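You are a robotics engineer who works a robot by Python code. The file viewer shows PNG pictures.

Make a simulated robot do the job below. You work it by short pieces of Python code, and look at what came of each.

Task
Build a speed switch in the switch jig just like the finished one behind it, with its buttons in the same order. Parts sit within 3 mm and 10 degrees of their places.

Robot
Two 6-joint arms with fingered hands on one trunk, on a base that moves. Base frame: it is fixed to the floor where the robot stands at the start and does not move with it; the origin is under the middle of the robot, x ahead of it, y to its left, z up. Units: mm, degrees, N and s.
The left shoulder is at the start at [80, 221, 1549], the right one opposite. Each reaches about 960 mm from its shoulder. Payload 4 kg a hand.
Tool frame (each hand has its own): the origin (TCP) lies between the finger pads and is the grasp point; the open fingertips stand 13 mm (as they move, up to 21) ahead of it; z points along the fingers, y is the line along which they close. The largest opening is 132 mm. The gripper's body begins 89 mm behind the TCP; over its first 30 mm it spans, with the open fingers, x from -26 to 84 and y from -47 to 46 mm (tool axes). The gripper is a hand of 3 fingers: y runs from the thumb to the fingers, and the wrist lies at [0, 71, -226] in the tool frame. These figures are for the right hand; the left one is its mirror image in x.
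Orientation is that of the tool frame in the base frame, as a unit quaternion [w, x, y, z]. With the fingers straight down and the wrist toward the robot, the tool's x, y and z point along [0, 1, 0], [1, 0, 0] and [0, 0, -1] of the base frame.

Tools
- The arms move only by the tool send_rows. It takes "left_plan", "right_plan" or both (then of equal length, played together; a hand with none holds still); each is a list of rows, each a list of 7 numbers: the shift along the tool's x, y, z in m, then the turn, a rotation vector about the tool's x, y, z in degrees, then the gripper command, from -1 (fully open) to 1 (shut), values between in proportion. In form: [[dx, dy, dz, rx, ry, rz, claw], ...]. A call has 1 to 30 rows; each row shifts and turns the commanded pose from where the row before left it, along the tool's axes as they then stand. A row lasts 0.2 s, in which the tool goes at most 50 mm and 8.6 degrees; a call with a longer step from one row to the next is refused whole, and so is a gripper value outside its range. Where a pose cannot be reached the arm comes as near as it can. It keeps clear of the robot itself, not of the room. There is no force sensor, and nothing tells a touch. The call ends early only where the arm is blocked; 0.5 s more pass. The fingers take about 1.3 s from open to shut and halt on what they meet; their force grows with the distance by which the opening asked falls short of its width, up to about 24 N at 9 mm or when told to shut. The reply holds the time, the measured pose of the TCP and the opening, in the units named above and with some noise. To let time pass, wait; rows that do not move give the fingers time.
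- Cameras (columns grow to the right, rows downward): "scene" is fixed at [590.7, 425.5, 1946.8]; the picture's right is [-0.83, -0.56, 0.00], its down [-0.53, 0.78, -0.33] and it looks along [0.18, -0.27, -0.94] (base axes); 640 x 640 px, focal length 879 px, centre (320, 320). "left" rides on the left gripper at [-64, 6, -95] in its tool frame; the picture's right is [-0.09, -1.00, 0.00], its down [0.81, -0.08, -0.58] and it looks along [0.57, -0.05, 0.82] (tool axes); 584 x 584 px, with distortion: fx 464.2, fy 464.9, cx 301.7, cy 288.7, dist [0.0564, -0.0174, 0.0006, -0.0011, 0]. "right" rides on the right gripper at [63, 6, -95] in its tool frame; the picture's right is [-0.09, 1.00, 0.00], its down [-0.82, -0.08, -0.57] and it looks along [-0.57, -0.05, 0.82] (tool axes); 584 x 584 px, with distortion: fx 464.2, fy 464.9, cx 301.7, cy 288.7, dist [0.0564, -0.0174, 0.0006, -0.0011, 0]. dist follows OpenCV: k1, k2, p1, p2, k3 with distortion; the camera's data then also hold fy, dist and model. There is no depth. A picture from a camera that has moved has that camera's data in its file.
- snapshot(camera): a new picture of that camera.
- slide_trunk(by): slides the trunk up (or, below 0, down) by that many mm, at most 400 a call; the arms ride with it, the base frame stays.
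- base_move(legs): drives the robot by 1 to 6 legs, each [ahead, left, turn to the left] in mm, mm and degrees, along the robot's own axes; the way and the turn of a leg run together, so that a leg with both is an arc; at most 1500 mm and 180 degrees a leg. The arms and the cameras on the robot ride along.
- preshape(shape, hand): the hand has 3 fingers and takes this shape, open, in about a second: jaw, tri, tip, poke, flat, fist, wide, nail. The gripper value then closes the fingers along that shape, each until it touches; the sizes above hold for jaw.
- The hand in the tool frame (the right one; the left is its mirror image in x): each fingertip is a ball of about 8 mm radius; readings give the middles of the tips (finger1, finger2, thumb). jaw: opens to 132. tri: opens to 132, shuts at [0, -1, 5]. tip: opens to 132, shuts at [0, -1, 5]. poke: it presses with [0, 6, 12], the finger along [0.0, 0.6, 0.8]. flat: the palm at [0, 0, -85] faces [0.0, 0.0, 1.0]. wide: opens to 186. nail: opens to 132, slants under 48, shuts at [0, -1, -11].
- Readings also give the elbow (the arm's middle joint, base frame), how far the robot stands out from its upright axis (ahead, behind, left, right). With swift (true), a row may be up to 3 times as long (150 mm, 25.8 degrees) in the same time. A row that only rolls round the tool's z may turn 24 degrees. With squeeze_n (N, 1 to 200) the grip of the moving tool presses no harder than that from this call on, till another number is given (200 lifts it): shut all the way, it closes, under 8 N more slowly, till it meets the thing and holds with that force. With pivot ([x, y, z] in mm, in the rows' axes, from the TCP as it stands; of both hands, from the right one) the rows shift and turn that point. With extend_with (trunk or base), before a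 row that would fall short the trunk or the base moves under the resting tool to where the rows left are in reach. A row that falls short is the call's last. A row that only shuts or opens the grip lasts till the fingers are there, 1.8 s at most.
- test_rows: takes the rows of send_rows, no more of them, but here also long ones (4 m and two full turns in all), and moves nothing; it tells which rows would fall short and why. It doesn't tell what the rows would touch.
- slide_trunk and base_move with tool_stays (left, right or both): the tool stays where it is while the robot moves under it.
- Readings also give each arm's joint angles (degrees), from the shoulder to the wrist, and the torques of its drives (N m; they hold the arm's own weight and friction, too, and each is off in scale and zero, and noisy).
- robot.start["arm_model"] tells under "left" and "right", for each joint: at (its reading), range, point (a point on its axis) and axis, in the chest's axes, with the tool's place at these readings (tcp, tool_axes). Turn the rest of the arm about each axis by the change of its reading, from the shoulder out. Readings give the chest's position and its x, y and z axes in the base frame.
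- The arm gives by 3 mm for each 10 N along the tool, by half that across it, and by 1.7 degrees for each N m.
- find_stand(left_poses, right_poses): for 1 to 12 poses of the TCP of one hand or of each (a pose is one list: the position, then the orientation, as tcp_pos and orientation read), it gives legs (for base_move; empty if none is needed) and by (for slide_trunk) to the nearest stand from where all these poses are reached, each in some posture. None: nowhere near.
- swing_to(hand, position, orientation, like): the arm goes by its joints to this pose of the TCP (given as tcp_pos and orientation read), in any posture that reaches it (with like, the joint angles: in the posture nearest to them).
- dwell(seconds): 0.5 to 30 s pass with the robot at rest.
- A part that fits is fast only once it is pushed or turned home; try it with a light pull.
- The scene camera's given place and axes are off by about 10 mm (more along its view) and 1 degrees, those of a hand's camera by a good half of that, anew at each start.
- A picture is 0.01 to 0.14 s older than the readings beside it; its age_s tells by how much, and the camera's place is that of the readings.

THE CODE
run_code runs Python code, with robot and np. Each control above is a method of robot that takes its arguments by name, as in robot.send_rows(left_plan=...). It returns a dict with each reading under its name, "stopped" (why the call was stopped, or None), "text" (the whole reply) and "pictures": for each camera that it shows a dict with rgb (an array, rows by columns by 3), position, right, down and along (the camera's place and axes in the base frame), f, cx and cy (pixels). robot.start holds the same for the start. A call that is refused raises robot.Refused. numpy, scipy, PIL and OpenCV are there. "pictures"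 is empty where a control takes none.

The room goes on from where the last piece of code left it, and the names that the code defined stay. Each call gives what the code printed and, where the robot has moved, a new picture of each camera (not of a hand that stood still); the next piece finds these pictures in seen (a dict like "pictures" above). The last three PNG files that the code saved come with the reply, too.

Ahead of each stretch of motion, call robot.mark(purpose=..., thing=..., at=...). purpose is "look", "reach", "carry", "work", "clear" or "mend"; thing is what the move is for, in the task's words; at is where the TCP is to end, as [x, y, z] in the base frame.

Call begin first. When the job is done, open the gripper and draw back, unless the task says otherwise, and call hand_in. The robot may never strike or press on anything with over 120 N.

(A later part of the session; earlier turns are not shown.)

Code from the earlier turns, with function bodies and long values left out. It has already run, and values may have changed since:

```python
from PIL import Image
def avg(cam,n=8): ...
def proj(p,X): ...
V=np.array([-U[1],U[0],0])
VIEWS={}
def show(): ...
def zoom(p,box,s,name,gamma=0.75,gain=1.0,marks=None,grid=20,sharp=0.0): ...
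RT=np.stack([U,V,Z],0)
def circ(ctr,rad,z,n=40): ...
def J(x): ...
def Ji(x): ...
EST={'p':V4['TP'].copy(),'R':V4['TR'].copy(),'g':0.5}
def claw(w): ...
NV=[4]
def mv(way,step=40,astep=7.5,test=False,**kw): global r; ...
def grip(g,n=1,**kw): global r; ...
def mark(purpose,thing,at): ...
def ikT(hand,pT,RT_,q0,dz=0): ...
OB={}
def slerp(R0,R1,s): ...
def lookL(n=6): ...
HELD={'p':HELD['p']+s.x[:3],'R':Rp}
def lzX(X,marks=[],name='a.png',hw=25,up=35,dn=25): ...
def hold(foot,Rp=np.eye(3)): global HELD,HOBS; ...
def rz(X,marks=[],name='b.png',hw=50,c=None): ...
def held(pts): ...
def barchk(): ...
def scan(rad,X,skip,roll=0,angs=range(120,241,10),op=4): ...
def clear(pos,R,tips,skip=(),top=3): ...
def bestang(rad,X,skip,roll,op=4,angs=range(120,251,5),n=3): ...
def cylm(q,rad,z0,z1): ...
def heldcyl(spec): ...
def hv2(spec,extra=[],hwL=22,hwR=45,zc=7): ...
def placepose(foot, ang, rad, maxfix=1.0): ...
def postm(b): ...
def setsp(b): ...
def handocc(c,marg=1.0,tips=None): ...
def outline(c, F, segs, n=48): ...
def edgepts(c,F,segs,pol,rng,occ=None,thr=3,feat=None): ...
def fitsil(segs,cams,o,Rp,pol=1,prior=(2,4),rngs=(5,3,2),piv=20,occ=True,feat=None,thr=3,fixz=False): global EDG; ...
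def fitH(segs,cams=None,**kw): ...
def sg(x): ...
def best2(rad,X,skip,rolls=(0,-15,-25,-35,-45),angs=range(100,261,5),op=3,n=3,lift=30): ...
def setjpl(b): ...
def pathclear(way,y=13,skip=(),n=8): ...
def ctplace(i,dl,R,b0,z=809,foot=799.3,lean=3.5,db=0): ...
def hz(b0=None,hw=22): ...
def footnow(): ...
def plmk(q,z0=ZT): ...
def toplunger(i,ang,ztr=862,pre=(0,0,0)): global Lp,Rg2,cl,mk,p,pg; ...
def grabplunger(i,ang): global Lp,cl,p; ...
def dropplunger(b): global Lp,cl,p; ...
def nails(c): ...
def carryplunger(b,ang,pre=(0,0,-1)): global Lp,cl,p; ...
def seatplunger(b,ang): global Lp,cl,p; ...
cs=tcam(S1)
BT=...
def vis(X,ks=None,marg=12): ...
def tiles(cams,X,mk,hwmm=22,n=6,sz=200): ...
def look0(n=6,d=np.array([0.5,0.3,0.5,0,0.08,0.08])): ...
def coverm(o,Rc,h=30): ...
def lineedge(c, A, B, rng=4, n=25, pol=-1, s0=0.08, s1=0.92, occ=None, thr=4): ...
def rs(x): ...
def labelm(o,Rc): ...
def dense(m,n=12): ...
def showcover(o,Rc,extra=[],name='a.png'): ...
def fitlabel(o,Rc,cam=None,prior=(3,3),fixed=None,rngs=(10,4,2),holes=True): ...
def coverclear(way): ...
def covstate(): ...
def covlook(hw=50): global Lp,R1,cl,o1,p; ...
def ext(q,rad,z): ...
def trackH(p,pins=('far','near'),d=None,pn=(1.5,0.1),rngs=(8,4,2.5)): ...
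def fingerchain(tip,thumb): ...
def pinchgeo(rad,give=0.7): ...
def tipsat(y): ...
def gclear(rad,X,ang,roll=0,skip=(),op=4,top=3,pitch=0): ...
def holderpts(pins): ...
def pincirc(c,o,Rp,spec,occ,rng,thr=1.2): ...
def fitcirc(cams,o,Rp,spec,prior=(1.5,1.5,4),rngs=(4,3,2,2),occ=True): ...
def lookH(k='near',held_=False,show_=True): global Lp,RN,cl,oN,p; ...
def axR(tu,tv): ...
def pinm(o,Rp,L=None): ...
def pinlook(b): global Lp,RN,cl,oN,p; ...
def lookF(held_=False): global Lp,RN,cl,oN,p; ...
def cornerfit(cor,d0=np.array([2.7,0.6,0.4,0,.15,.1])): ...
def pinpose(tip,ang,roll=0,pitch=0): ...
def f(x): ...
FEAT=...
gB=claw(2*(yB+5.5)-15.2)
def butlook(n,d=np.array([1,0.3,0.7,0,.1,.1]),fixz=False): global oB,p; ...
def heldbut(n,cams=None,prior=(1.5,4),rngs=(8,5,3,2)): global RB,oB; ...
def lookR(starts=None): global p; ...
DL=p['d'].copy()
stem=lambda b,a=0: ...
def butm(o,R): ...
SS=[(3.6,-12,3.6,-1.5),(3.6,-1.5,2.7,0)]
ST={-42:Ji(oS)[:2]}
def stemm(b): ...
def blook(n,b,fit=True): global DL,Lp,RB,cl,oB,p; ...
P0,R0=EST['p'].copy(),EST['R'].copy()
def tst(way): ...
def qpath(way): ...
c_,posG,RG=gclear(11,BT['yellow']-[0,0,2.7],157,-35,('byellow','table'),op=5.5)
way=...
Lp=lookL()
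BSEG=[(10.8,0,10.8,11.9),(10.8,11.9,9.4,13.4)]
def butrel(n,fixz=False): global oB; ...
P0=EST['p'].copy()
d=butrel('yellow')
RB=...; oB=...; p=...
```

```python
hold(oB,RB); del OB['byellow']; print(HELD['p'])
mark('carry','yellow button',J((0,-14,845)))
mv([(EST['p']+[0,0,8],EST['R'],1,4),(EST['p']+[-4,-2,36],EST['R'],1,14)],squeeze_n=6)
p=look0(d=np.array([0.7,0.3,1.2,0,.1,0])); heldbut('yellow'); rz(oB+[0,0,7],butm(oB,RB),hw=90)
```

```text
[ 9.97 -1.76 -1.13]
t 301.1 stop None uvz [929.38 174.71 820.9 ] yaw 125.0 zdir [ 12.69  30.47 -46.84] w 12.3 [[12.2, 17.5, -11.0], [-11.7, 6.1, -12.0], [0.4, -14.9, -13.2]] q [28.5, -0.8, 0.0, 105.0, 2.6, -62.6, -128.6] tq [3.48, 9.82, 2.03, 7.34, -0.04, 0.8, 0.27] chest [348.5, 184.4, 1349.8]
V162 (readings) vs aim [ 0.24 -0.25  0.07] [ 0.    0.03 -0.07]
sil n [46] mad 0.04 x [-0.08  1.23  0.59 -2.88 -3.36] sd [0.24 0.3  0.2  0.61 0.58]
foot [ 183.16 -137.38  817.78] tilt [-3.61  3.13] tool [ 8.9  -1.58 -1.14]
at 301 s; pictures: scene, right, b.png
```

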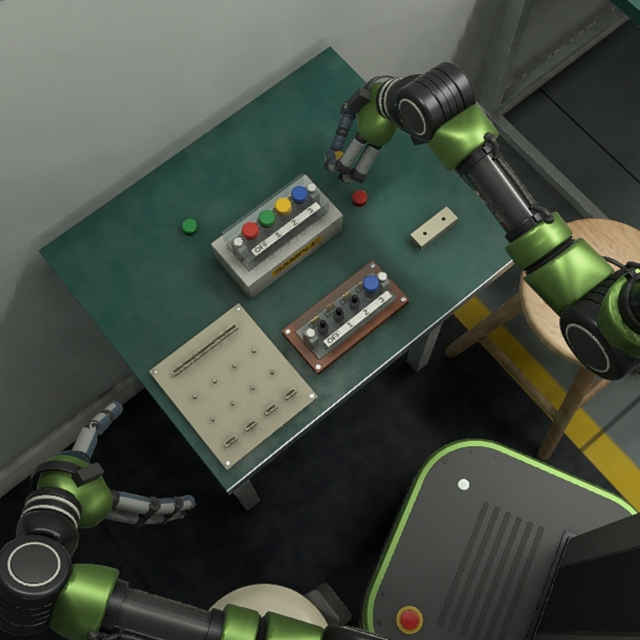

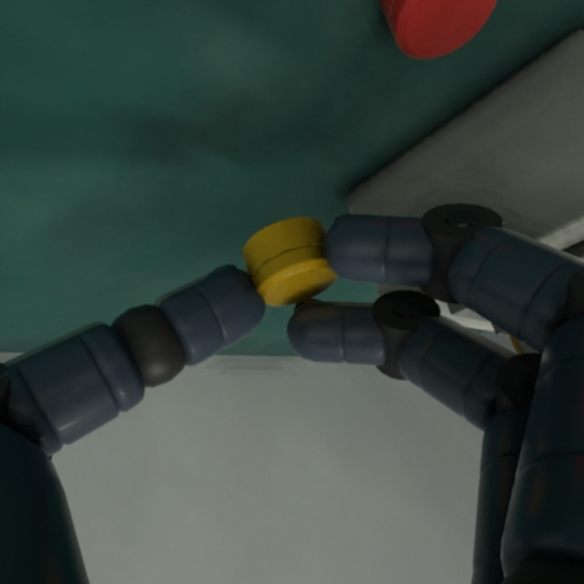

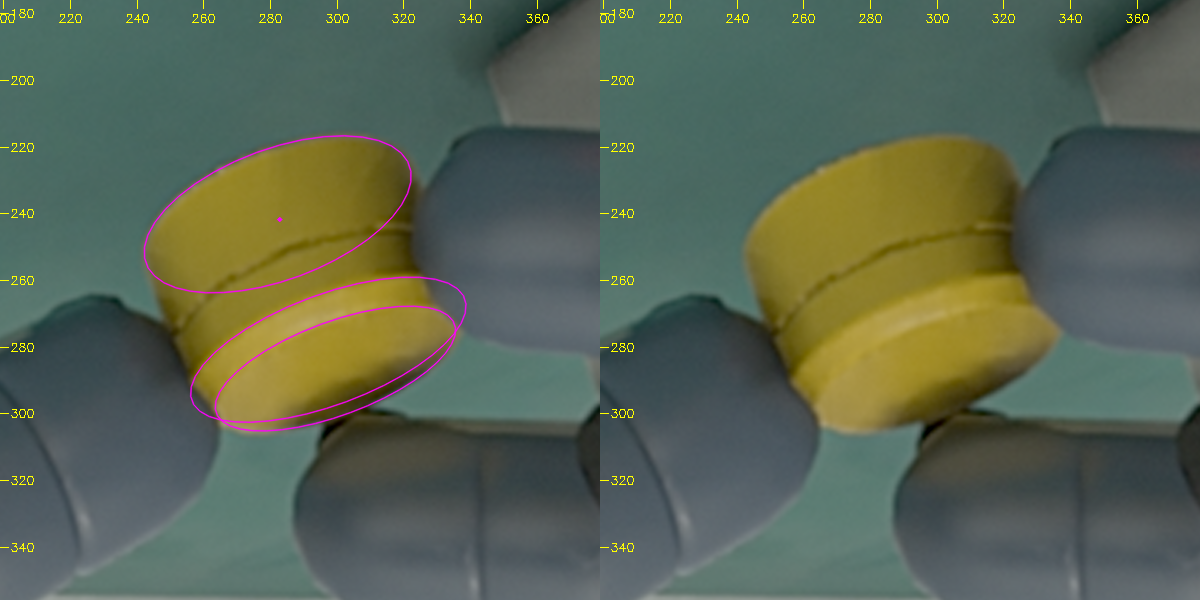

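```python
pA=p
r=robot.dwell(seconds=1.0); show()
p=look0(d=np.array([0.7,0.3,1.2,0,.1,0])); heldbut('yellow')
a=zoom(pA,(220,200,360,340),4.2,None,gamma=0.6,sharp=1,grid=10); b=zoom(p,(220,200,360,340),4.2,None,gamma=0.6,sharp=1,grid=10)
Image.fromarray(np.hstack([a,b])).save('a.png')
```

```text
t 302.1 stop None uvz [929.6  174.67 820.8 ] yaw 125.0 zdir [ 12.69  30.47 -46.84] w 12.3 [[12.2, 17.5, -11.0], [-11.7, 6.1, -12.0], [0.4, -14.9, -13.2]] q [28.5, -0.8, 0.0, 105.0, 2.7, -62.7, -128.6] tq [3.73, 8.76, 1.48, 6.52, -0.13, 0.95, 0.25] chest [348.6, 184.4, 1349.8]
V163 (readings) vs aim [ 0.29 -0.05  0.03] [0.04 0.02 0.03]
sil n [46] mad 0.04 x [ 0.01  0.05 -0.02 -0.06 -0.17] sd [0.24 0.3  0.2  0.61 0.58]
foot [ 183.49 -137.39  817.79] tilt [-3.76  3.15] tool [ 8.86 -1.59 -1.1 ]
at 302 s; pictures: scene, a.png
```

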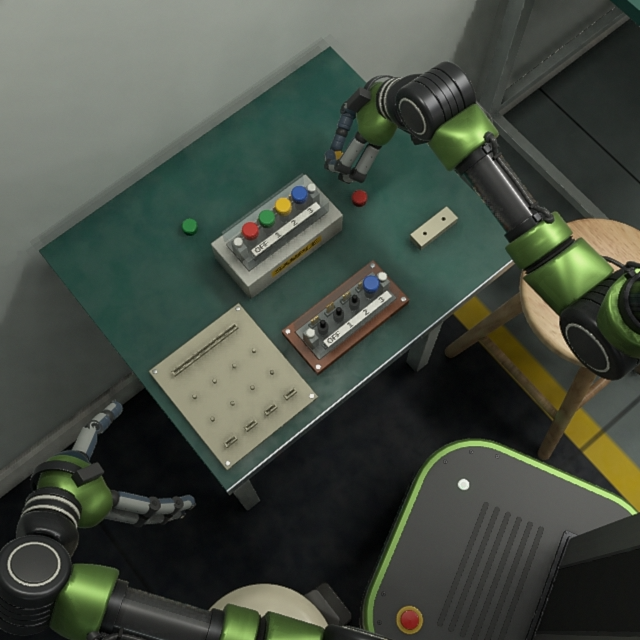

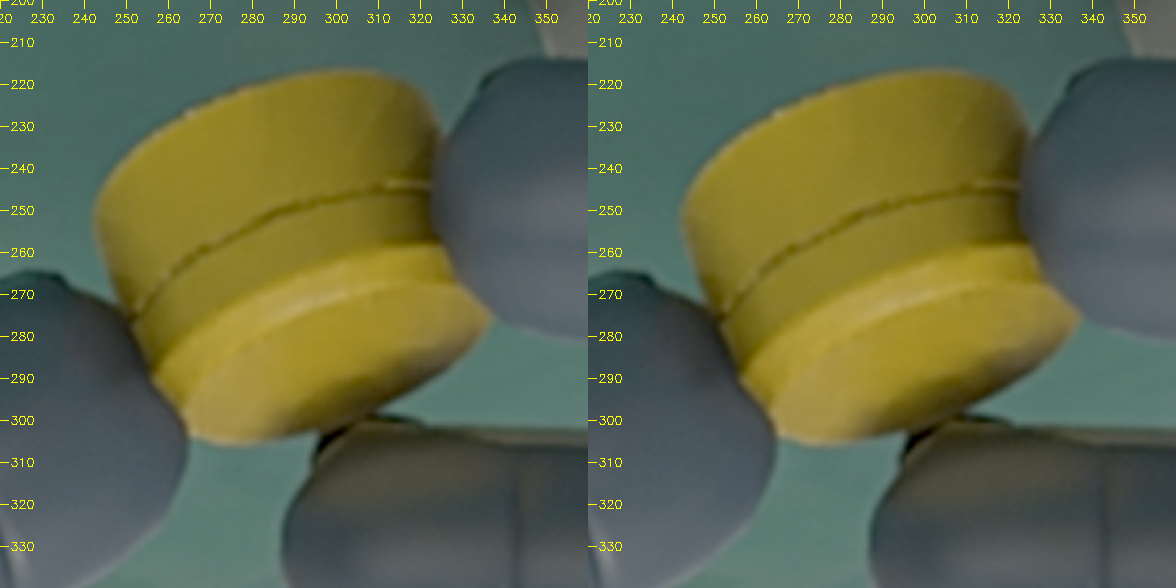

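```python
tpb=np.array([[11.9,17.2,-11],[-12,5.8,-12],[0.2,-15.3,-12.8]])
for ang in (155,165,175):
    Ph,Rh=placepose(J((0,-14,836)),ang,11); q,e=ikT('right',Ph+[0,0,15],Rh,r['right_joint angles'])
    print(ang,clear(Ph,Rh,tpb,('jpls-14',),top=3),clear(Ph,Rh,tipsat(21),('jpls-14',),top=3),q.round(),round(e,1))
Ph,Rh=placepose(J((-0.2,-14.3,852)),167,11)
P0,R0=EST['p'].copy(),EST['R'].copy()
way=[(np.array([875,180,872.]),slerp(R0,Rh,.2),1,45),(np.array([800,240,893.]),slerp(R0,Rh,0.5),1,45),(Ph+[12,-10,24],Rh,1,40),(Ph+[0,0,8],Rh,1,20),(Ph,Rh,1,8)]
print(tst(way),qpath(way),pathclear(way,y=17))
def butclear(way):
    pts=np.vstack([circ((0,0),11,0,12),circ((0,0),11,13,12)])@HELD['R'].T+HELD['p']; p0,R0=EST['p'],EST['R']; out=[]
    for w in way:
        out.append(min((round(float(f(pts@slerp(R0,w[1],s).T+p0+(w[0]-p0)*s).min()),1),n) for s in np.linspace(0,1,8) for n,f in OB.items())); p0,R0=w[0],w[1]
    return out
print(butclear(way))
```

```text
155 [(1.1, 'jb-42'), (5.7, 'cover'), (9.0, 'jpls-42')] [(3.0, 'cover'), (3.7, 'jb-42'), (9.0, 'jpls14')] [ -1. -23.   0. 130. -15. -73. -96.] 0.0
165 [(5.1, 'jb-42'), (5.7, 'cover'), (10.7, 'jplb-14')] [(3.0, 'cover'), (7.8, 'jb-42'), (9.9, 'jpls14')] [   4.  -21.    0.  129.   -6.  -71. -111.] 0.0
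175 [(5.7, 'cover'), (8.6, 'jb-42'), (10.7, 'jplb-14')] [(3.0, 'cover'), (11.4, 'jpls14'), (11.5, 'jb-42')] [   8.  -19.    0.  128.    3.  -71. -125.] 0.0
(10, 'every row is in reach') [(28, -5, 118), (17, -14, 130), (8, -18, 131), (5, -20, 130), (5, -21, 129)] [(20.9, 'plinth'), (16.6, 'sample'), (28.4, 'jb-42'), (16.4, 'jb-42'), (10.8, 'jb-42')]
[(35.2, 'table'), (25.7, 'sample'), (26.5, 'jb-42'), (12.1, 'jb-42'), (6.6, 'jb-42')]
at 302 s; pictures: scene
```

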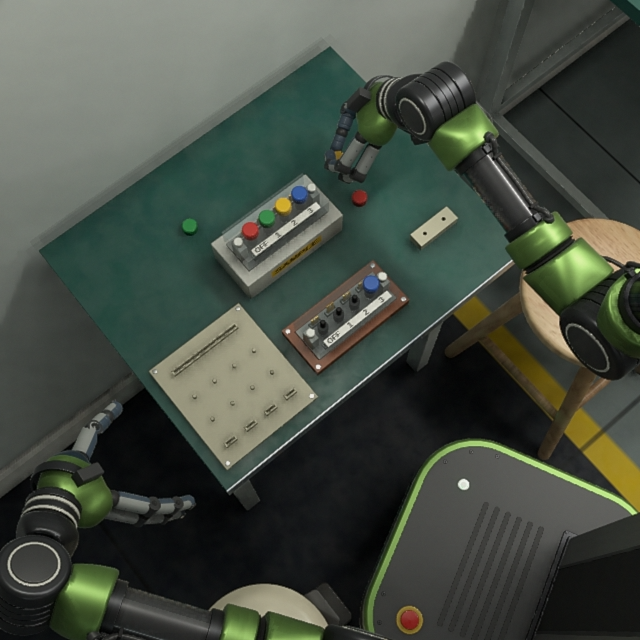

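```python
Ph,Rh=placepose(J((-0.2,-14.0,852)),163,11)
way=[(np.array([875,180,872.]),slerp(R0,Rh,.2),1,45),(np.array([800,240,893.]),slerp(R0,Rh,0.5),1,45),(Ph+[12,-10,24],Rh,1,40),(Ph+[0,0,8],Rh,1,20),(Ph,Rh,1,8)]
mv(way)
STARTS=lambda:[DL+[du,dv,0,0,0,0] for du in (-1.5,0,1.5) for dv in (-1.5,0,1.5)]
p=lookR(STARTS()); Lp=lookL(); cl=Lp['cam']
heldbut('yellow',[p['cam'],cl])
ST[-14]=np.array([-0.2,-14.3])
mk=butm(oB,RB)+stemm(-14)
zoom(p,(0,0,584,584),2,'c.png',gamma=0.7,marks=[proj(p['cam'],dense(m)) for m in butm(oB,RB)[:3]+stem(-14)+stem(14)+stem(42)+butm(J((0,-42.2,836)),np.eye(3))[:3]],grid=50)
rz(oB,mk,hw=75); lzX(oB,mk,name='a.png',hw=22,up=22,dn=22)
```

```text
t 304.6 stop None uvz [743.15 297.11 856.2 ] yaw 130.9 zdir [  6.04  33.71 -45.94] w 11.2 [[11.5, 16.5, -10.9], [-11.7, 6.1, -12.0], [-0.2, -15.5, -12.6]] q [3.5, -22.4, 0.0, 130.2, -7.6, -70.7, -108.1] tq [3.98, 1.06, 0.72, 6.13, -0.26, 0.74, 0.24] chest [348.5, 184.9, 1348.7]
track n 265 mad 0.44 d [ 0.79  0.79  1.51  0.   -0.11  0.01] TCP [743.03 297.45 856.25] sd [0.18 0.15 0.27]
inl 170 vs aim [-0.92  0.3  -0.03] [-0.34 -0.12  0.11]
L track 526 mad 0.25 [ 1.42 -1.    1.29  0.25  0.25 -0.18]
sil n [46, 23] mad 0.34 x [ 0.14  0.54 -0.71 -1.05  0.22] sd [0.2  0.26 0.15 0.65 0.62]
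foot [ -1.   -13.37 851.29] tilt [0.1 1.4] tool [ 8.96 -1.68 -0.31]
at 305 s; pictures: scene, right, c.png, b.png, a.png
```

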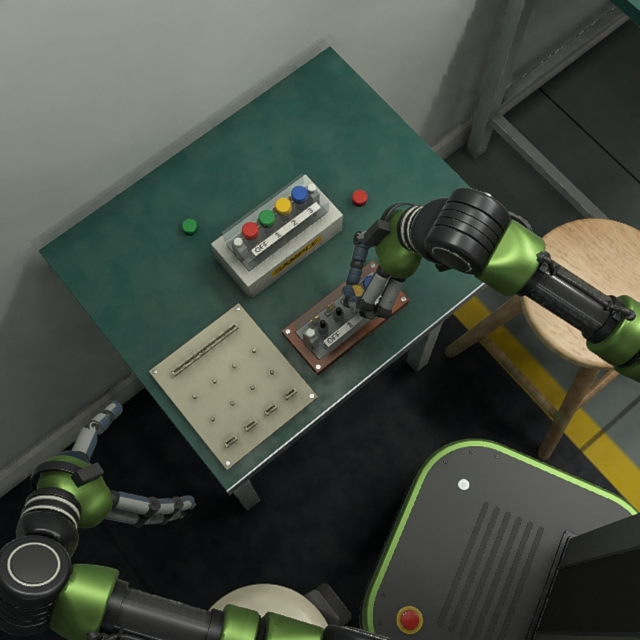

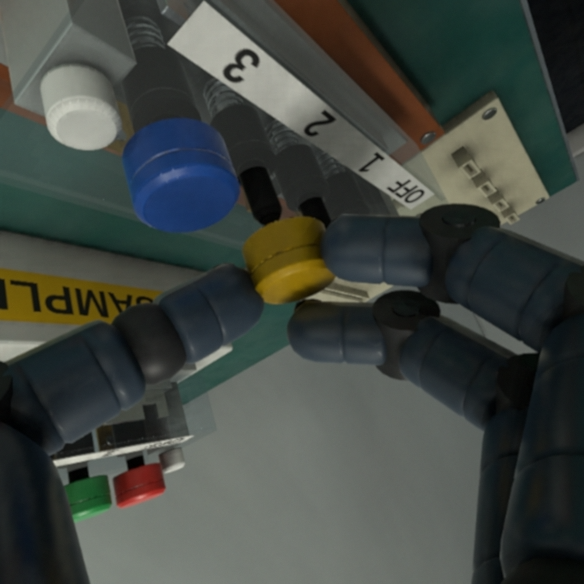

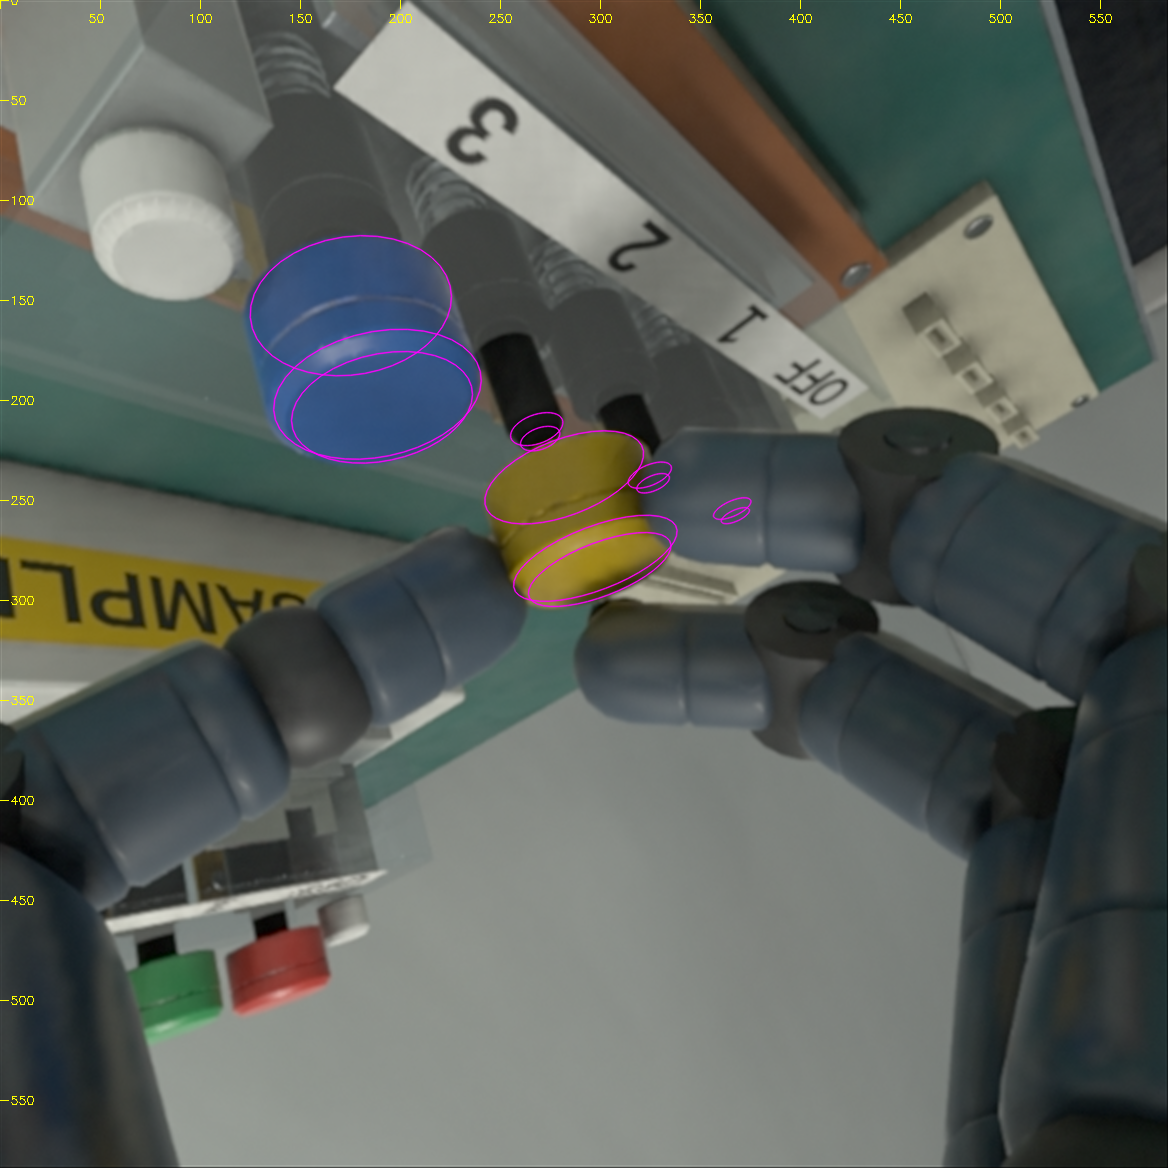

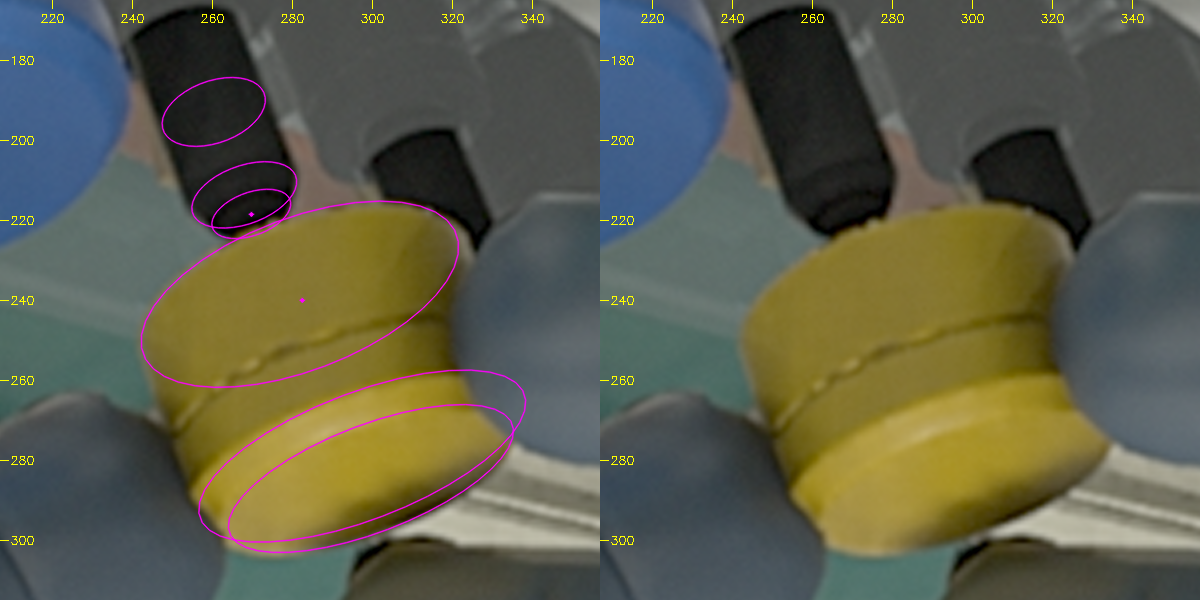

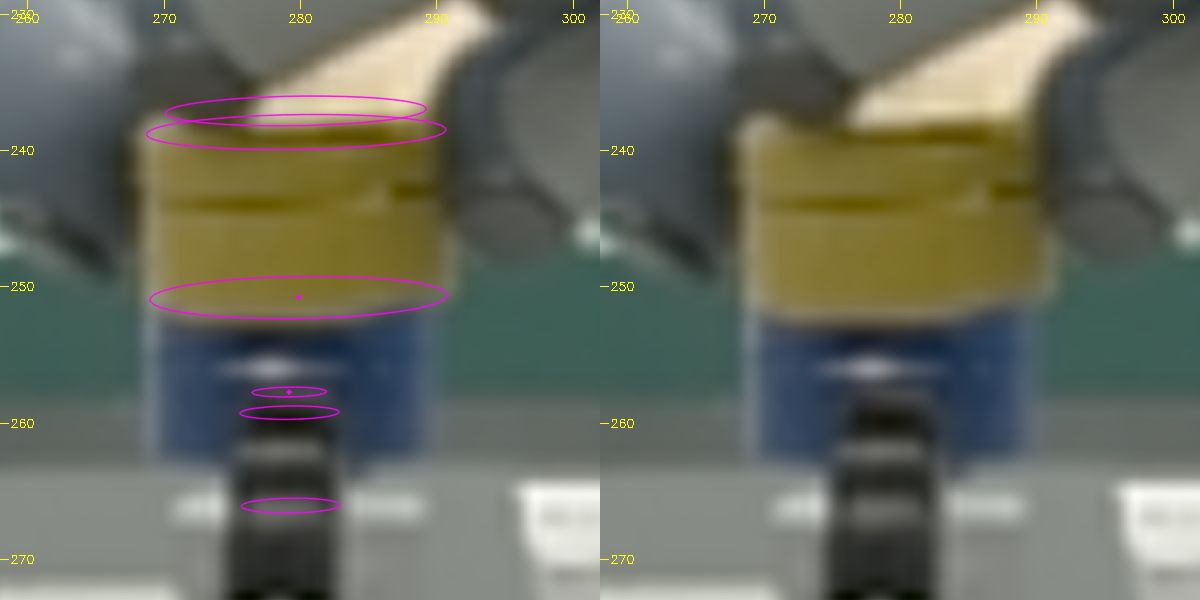

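```python
S4=avg('scene',12); sc=dict(cs); sc['rgb']=S4['rgb']
mk=[proj(cs,m) for m in butm(oB,RB)[1:3]+butm(J((0,-42.2,836)),np.eye(3))[1:3]+stem(14)[:1]+stem(42)[:1]+[J(circ((-0.7,62.8),4.8,839.9))]]
a=zoom(sc,(300,265,390,345),6.6,None,gamma=0.7,sharp=1,grid=10,marks=mk); b=zoom(sc,(335,270,380,310),13.2,None,gamma=0.7,sharp=1,grid=10,marks=mk[:4]); Image.fromarray(np.hstack([a,b])).save('a.png')
c=p['cam']
oS,RS=fitsil(SS,[c],J((-0.2,-14.3,844.3)),np.eye(3),pol=1,prior=(0.3,1.5),piv=-3); print('stem',Ji(oS),np.degrees(RS[:2,2]))
for rr in (10.7,10.85,11):
    SEG=[(rr,0,rr,11.9),(rr,11.9,rr-1.4,13.4)]
    o,R=fitsil(SEG,[c],oB,RB,pol=-1,prior=(5,3),rngs=(5,3,2),feat=FEAT['yellow'],thr=2,piv=10); U=583-proj(cl,butm(o,R)[0]); print(rr,Ji(o),np.degrees(R[:2,2]),'L centre',583-proj(cl,o),'L bottom edge',U[:,1].max())
A=Lp['rgb'][::-1,::-1]; print(np.arange(248,258)); print(A[248:258,277:282].mean(1).T.round())
print(np.arange(265,295)); print(A[246:250,265:295].mean(0).T.round().astype(int))
```

```text
sil n [58] mad 0.26 x [-0.29 -0.53  0.06 -6.54  3.63] sd [0.21 0.37 0.23 2.65 1.59]
stem [ -0.3  -14.49 844.34] [3.62 6.52]
sil n [47] mad 0.34 x [-1.63 -2.6   1.59 -2.08  1.85] sd [0.25 0.41 0.25 0.6  0.64]
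10.7 [ -2.97 -16.32 852.9 ] [1.94 3.48] L centre [281.89 248.75] L bottom edge 250.73857655049818
sil n [47] mad 0.30 x [-1.11 -1.65  1.07 -1.67  1.68] sd [0.24 0.41 0.25 0.6  0.65]
10.85 [ -2.42 -15.3  852.38] [1.78 3.07] L centre [281.32 249.41] L bottom edge 251.33183124757102
sil n [47] mad 0.31 x [-0.6  -0.71  0.56 -1.27  1.28] sd [0.25 0.41 0.25 0.61 0.65]
11 [ -1.83 -14.29 851.86] [1.38 2.67] L centre [280.72 250.05] L bottom edge 251.90513262092082
[248 249 250 251 252 253 254 255 256 257]
[[80. 81. 80. 79. 74. 27.  7. 22. 68. 28.]
 [66. 67. 66. 67. 65. 25. 10. 26. 73. 31.]
 [14. 14. 16. 24. 39. 19. 17. 36. 82. 37.]]
[265 266 267 268 269 270 271 272 273 274 275 276 277 278 279 280 281 282 283 284 285 286 287 288 289 290 291 292 293 294]
[[17 22 31 46 93 97 92 91 89 87 84 83 82 82 81 80 79 77 75 75 73 71 67 65 60 58 59 40 33 32]
 [22 27 35 46 86 85 78 75 74 72 69 69 69 68 67 66 65 64 62 62 60 58 55 54 51 51 59 46 43 41]
 [20 25 30 32 57 42 28 23 22 21 18 18 17 16 14 13 12 12 10 12 12 12 11 12 14 22 38 34 36 36]]
at 305 s; pictures: a.png
```

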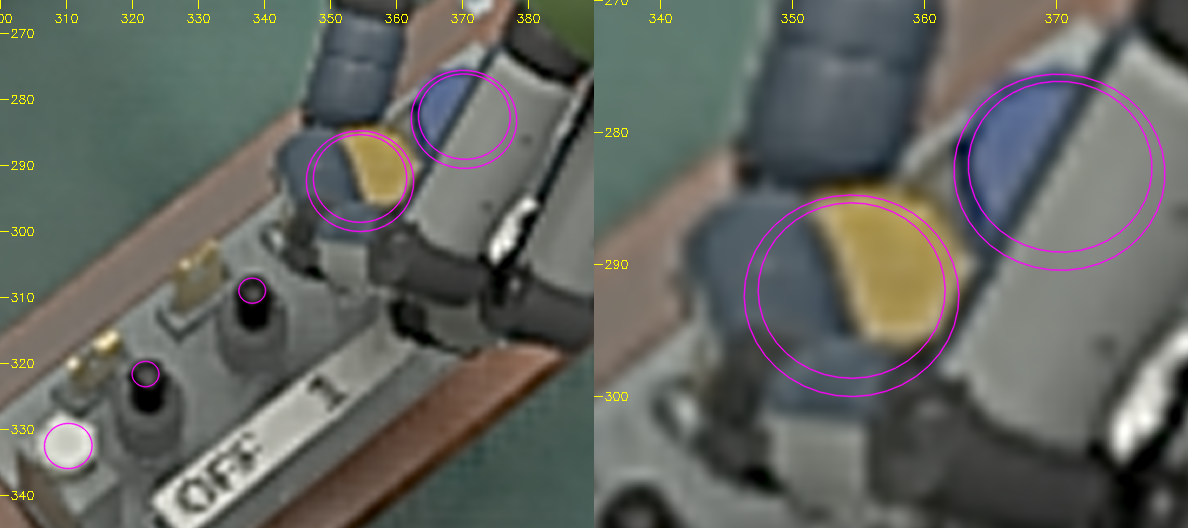

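```python
hold(J((-1.0,-13.0,851.15)),axR(0.6,2.0)); ST[-14]=np.array([-0.2,-14.35])
dl=J((*ST[-14],846.6))-held([0,0,0]); print(dl)
mv([(EST['p']+dl,EST['R'],1,2.5)])
def blook(n,b):
    global p,Lp,cl,DL,oB,RB
    p=lookR(STARTS()); Lp=lookL(); cl=Lp['cam']
    oB,RB=held([0,0,0]),EST['R']@HELD['R']
    print('foot - stem',Ji(oB)-np.r_[ST[b],844.3],'L px foot',583-proj(cl,oB),'stem',583-proj(cl,J((*ST[b],844.3))))
    mk=butm(oB,RB)+stemm(b); rz(oB,mk,hw=70); lzX(oB,mk,name='a.png',hw=22,up=22,dn=22)
blook('yellow',-14)
```

```text
[ 0.81 -1.34 -4.55]
Traceback (most recent call last):
  File "code271", line 3, in <module>
    mv([(EST['p']+dl,EST['R'],1,2.5)])
    ~~^^^^^^^^^^^^^^^^^^^^^^^^^^^^^^^^
  File "code29", line 37, in mv
    show()
    ~~~~^^
  File "code14", line 11, in show
    print('t',r['time'],'stop',r['stopped'],'uvz',T(r['right_tcp_pos']),'yaw %.1f'%np.degrees(np.arctan2(R[1,1],R[0,1])),'zdir',(T(R[:,2])*57.3),'w',r['right_grip_width'],r['right_fingertips'],'q',r['right_joint angles'],'tq',r['right_joint torques'],'chest',r['chest position'])
                                                  ~^^^^^^^^^^^^^^^^^^^^
  File "code7", line 5, in T
    def T(X): X=np.asarray(X,float); return np.stack([X@U,X@V,X[...,2]],-1)
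                                                      ~^~
ValueError: matmul: Input operand 1 has a mismatch in its core dimension 0, with gufunc signature (n?,k),(k,m?)->(n?,m?) (size 41 is different from 3)
at 305 s; pictures: scene, right
```

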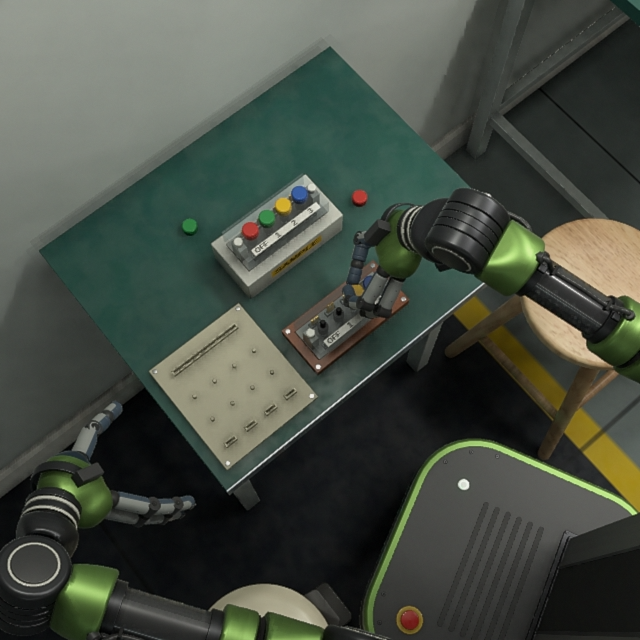

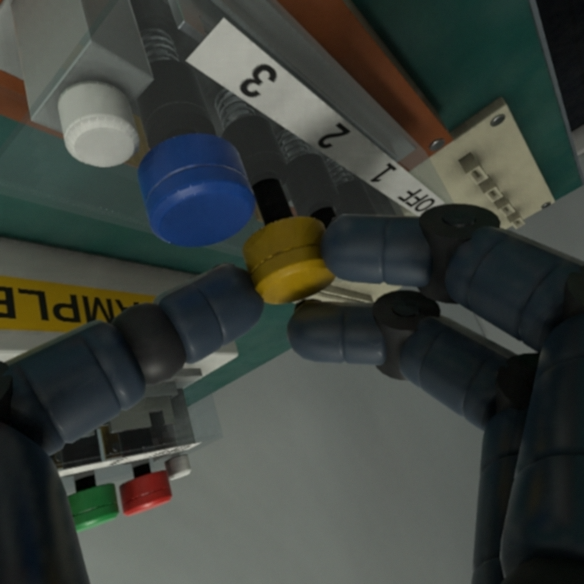

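```python
import linecache
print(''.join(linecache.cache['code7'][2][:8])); U=RT[0].copy(); print(U,V,RT,np.cos(np.radians(16.4)))
show()
def blook(n,b):
    global p,Lp,cl,DL,oB,RB
    p=lookR(STARTS()); Lp=lookL(); cl=Lp['cam']
    oB,RB=held([0,0,0]),EST['R']@HELD['R']
    print('foot - stem',Ji(oB)-np.r_[ST[b],844.3],'L px foot',583-proj(cl,oB),'stem',583-proj(cl,J((*ST[b],844.3))))
    mk=butm(oB,RB)+stemm(b); rz(oB,mk,hw=70); lzX(oB,mk,name='a.png',hw=22,up=22,dn=22)
blook('yellow',-14)
```

```text
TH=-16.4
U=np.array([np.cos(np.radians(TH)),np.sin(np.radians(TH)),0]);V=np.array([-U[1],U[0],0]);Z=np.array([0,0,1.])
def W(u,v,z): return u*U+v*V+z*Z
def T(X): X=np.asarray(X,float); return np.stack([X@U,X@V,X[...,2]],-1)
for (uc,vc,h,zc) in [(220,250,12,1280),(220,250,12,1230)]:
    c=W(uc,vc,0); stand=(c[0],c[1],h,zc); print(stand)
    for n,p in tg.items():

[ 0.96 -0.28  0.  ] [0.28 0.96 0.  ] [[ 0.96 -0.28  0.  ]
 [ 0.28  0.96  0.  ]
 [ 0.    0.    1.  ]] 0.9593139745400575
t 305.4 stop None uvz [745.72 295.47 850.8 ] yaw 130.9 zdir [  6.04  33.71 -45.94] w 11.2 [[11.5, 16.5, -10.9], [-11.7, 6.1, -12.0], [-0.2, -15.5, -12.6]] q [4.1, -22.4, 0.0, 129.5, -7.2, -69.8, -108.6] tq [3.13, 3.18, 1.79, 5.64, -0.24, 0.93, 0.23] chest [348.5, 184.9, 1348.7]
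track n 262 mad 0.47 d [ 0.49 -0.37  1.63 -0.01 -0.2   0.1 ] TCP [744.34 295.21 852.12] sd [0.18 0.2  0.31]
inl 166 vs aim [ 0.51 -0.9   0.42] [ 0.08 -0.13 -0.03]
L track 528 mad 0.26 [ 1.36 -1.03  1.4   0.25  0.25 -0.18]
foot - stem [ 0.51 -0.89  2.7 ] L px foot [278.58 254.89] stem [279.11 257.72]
at 305 s; pictures: b.png, a.png
```

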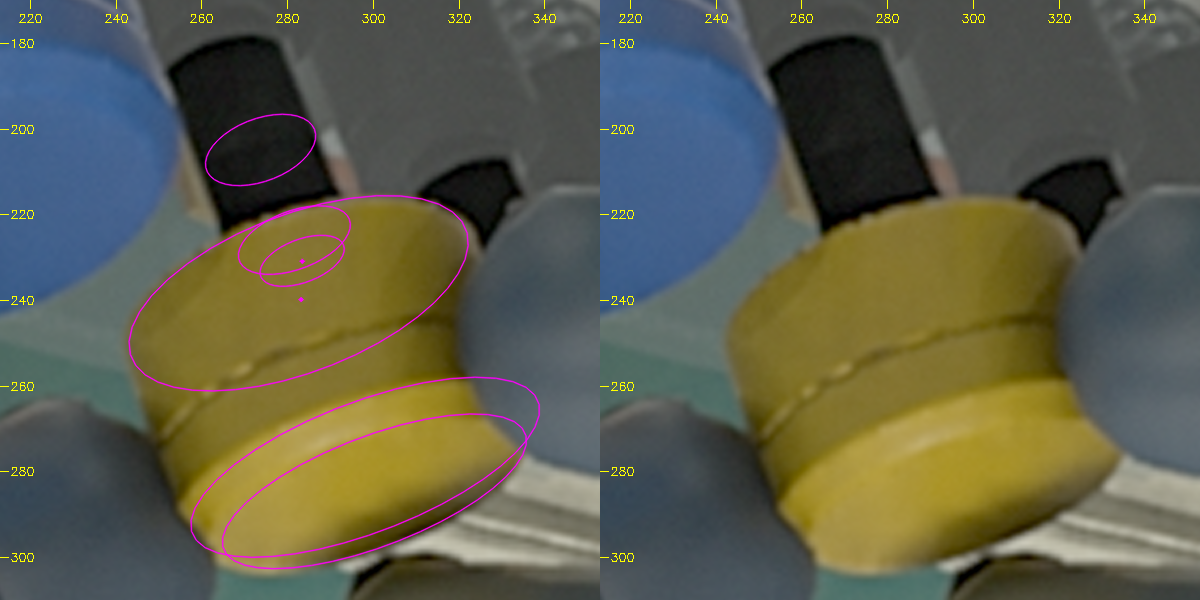

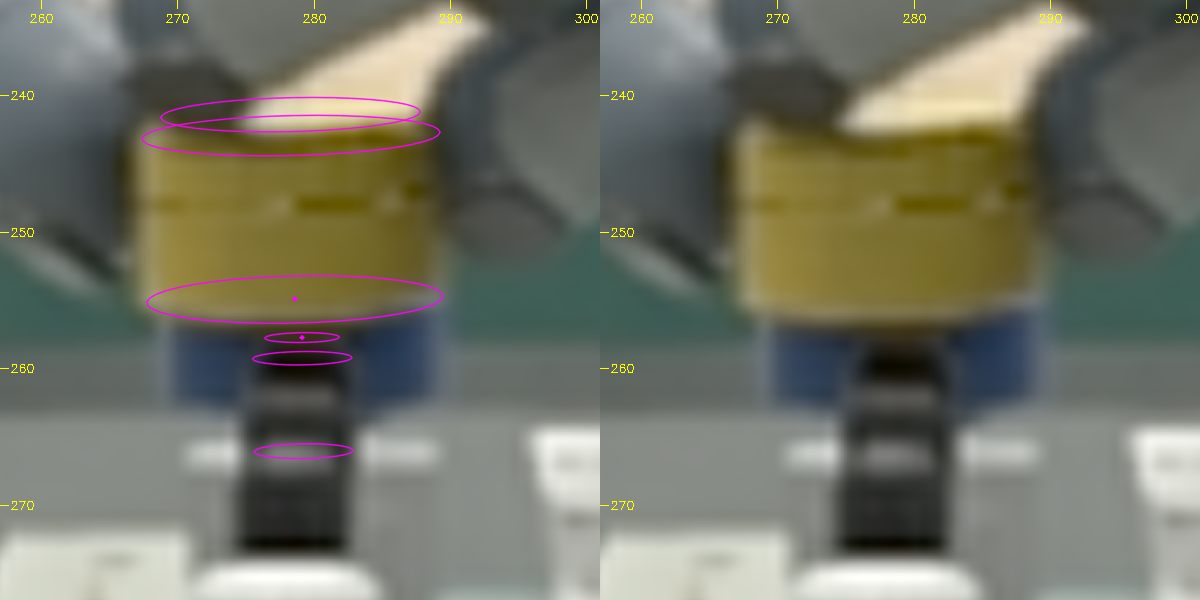

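```python
mv([(EST['p']+[-0.7,0.75,-1.2],EST['R'],1,2),(EST['p']+[-0.7,0.75,-5.6],EST['R'],1,2.2)])
blook('yellow',-14)
```

```text
t 306.4 stop None uvz [742.45 295.24 845.5 ] yaw 130.9 zdir [  6.04  33.71 -45.94] w 11.2 [[11.5, 16.5, -10.9], [-11.7, 6.1, -12.0], [-0.2, -15.5, -12.6]] q [3.8, -23.0, 0.0, 128.9, -7.5, -68.7, -108.1] tq [3.06, 1.2, 1.6, 5.92, -0.34, 0.79, 0.27] chest [348.5, 184.9, 1348.7]
track n 257 mad 0.38 d [ 0.91 -0.82  2.66  0.11  0.33  0.08] TCP [742.95 294.68 845.69] sd [0.14 0.08 0.28]
inl 171 vs aim [-0.7  -1.28 -0.83] [ 0.07  0.51 -0.04]
L track 526 mad 0.25 [ 1.43 -1.03  1.37  0.25  0.25 -0.18]
foot - stem [-0.94 -1.4  -3.7 ] L px foot [280.14 261.21] stem [279.11 257.69]
at 306 s; pictures: scene, right, b.png, a.png
```

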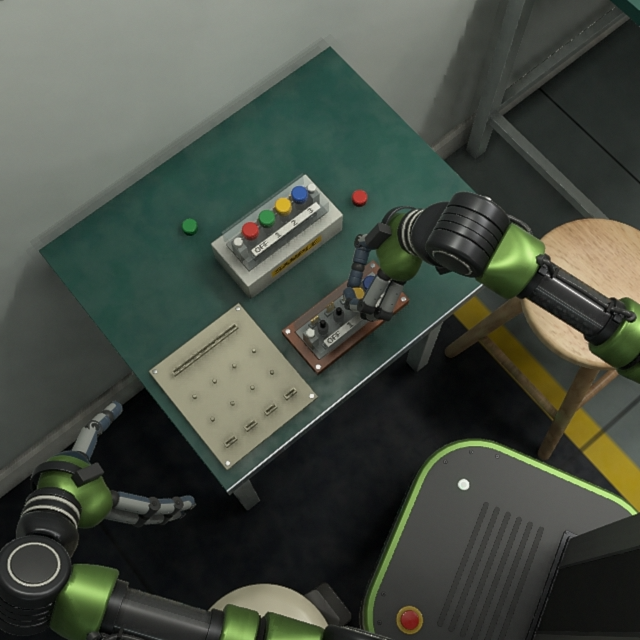

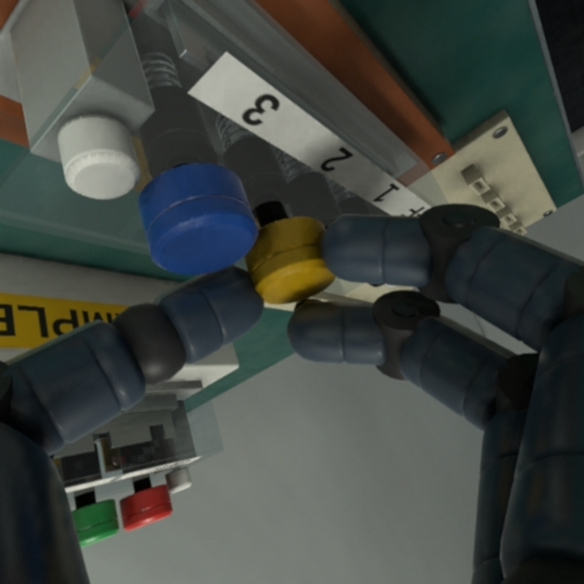

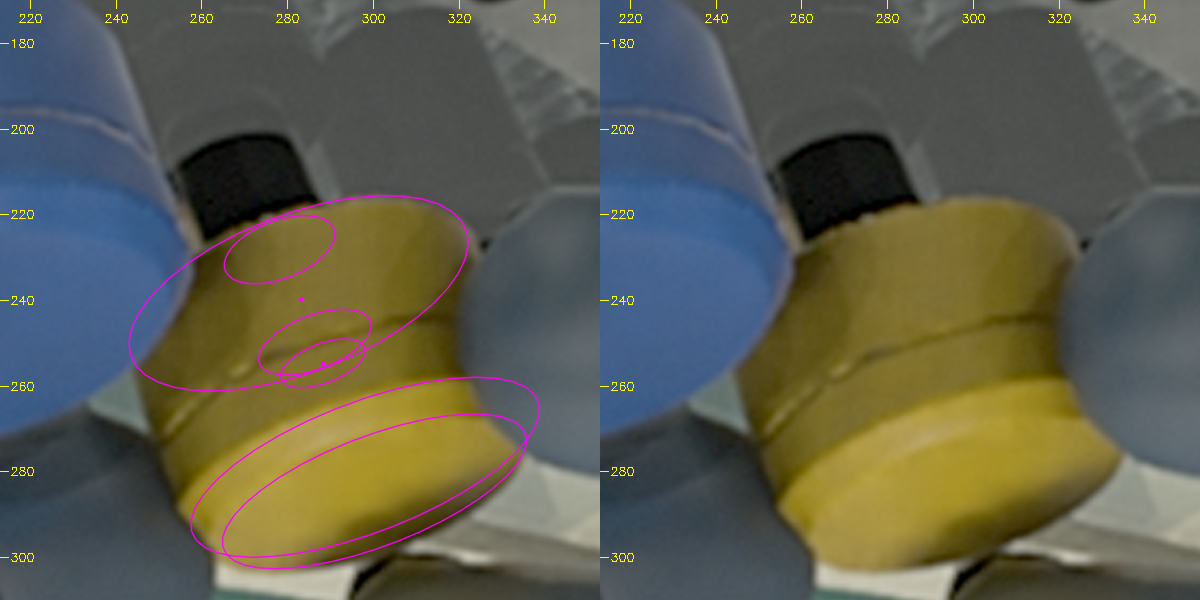

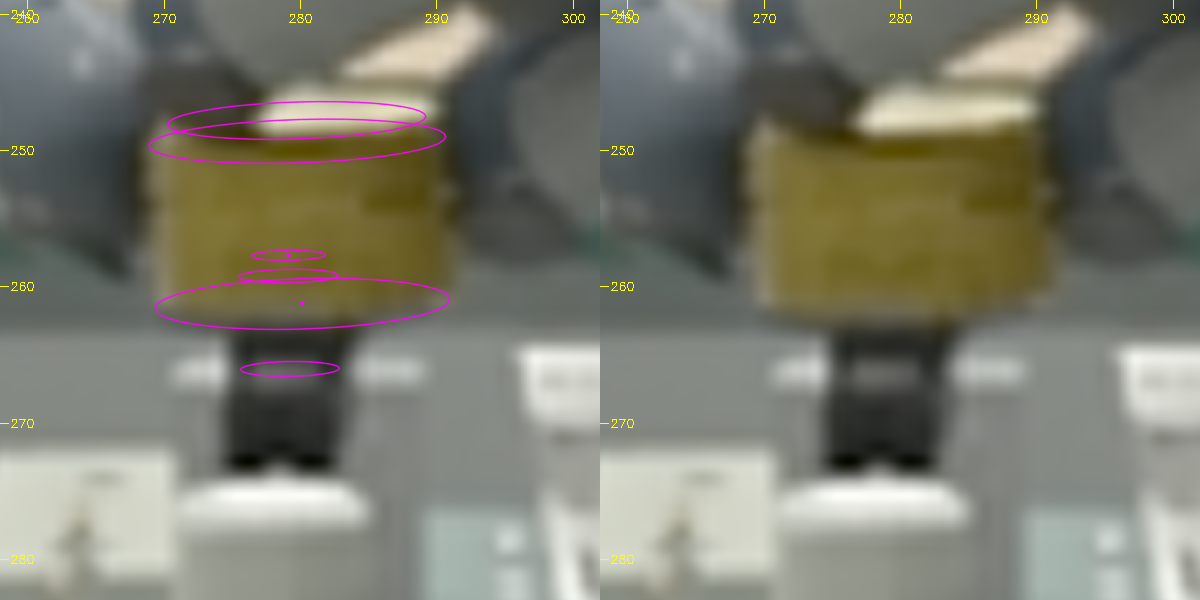

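```python
ims=[]
for k in (NV[0]-1,NV[0]):
    c=VIEWS['V%d'%k]['cam'] if 'cam' in VIEWS['V%d'%k] else None
    u0,v0=proj(c,J((0,-14,822)))
    mk=[proj(c,J(circ((-0.2,-14.2),6.6,z))) for z in (812,)]+[proj(c,J(circ((-0.2,-14.2),7,826)))]
    ims.append(zoom(c,(u0-55,v0-75,u0+55.01,v0+65.01),5.4,None,gamma=0.75,gain=2.2,sharp=1.2,grid=20,marks=mk)[:750,:590])
Image.fromarray(np.hstack(ims)).save('a.png')
```

```text
at 306 s; pictures: a.png
```

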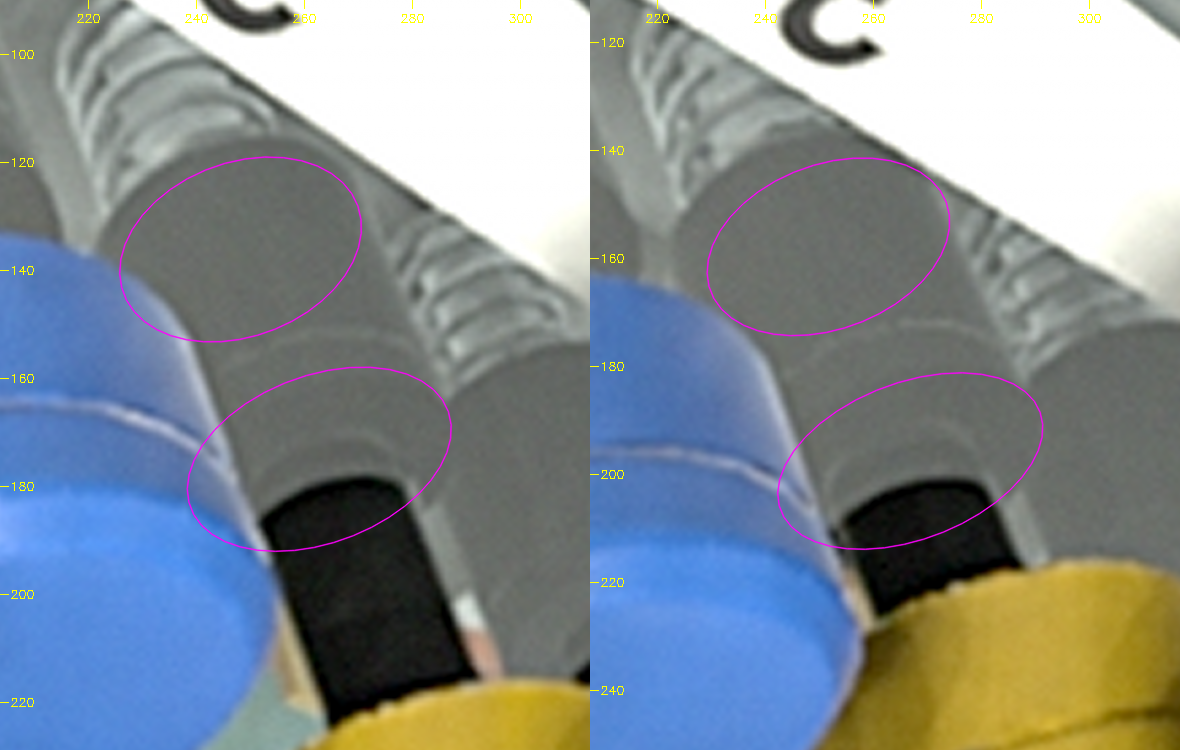

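```python
mv([(EST['p']+[0.6,0.8,-1.0],EST['R'],1,2),(EST['p']+[0.6,0.8,-3.8],EST['R'],1,1.5)])
blook('yellow',-14)
mark('clear','yellow button',EST['p']+[0,0,25])
grip(claw(26))
p=lookR(STARTS()); Lp=lookL(); cl=Lp['cam']
oB,RB=fitsil(BSEG,[p['cam'],cl],J((0,-14.3,836)),np.eye(3),pol=-1,prior=(1,3),rngs=(6,4,2),feat=FEAT['yellow'],thr=2,piv=10); print(Ji(oB),np.degrees(RB[:2,2]))
mk=butm(J((0,-14.3,836)),np.eye(3)); rz(oB,mk,hw=70); lzX(oB,mk,name='a.png',hw=22,up=22,dn=22)
```

```text
t 307.3 stop None uvz [743.62 296.94 841.3 ] yaw 130.9 zdir [  6.04  33.71 -45.94] w 11.2 [[11.5, 16.5, -10.9], [-11.7, 6.1, -12.0], [-0.2, -15.5, -12.6]] q [3.7, -22.8, 0.0, 128.1, -7.6, -68.1, -107.9] tq [3.64, 1.41, 1.78, 5.78, -0.21, 0.92, 0.16] chest [348.4, 184.9, 1348.7]
track n 264 mad 0.36 d [ 0.09 -0.98  1.89 -0.16  0.26 -0.08] TCP [744.04 295.61 841.89] sd [0.13 0.07 0.25]
inl 164 vs aim [ 0.49  0.13 -0.01] [-0.15 -0.05 -0.02]
L track 530 mad 0.27 [ 1.42 -0.96  1.29  0.23  0.27 -0.18]
foot - stem [ 0.16 -0.49 -7.49] L px foot [279.06 265.28] stem [279.11 257.83]
t 308.6 stop None uvz [743.61 296.62 840.8 ] yaw 130.9 zdir [  6.04  33.71 -45.94] w 25.9 [[12.3, 21.2, -11.4], [-12.5, 20.3, -11.1], [-0.3, -22.1, -12.1]] q [3.7, -22.8, 0.0, 128.0, -7.5, -68.0, -108.0] tq [3.42, 2.27, 1.02, 6.05, -0.31, 0.72, 0.32] chest [348.5, 184.9, 1348.7]
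track n 313 mad 0.38 d [ 0.17  0.65  0.64 -0.16  0.02  0.03] TCP [744.09 297.2  840.74] sd [0.12 0.08 0.22]
inl 217 vs aim [ 0.05  1.59 -1.15] [-0.01 -0.22  0.09]
L track 529 mad 0.27 [ 1.42 -0.96  1.27  0.23  0.27 -0.18]
sil n [60, 27] mad 0.27 x [ 0.48 -0.22 -0.12  1.84  1.59] sd [0.13 0.26 0.14 0.59 0.53]
[  0.21 -14.2  835.89] [ 1.59 -1.84]
at 309 s; pictures: scene, right, b.png, a.png
```

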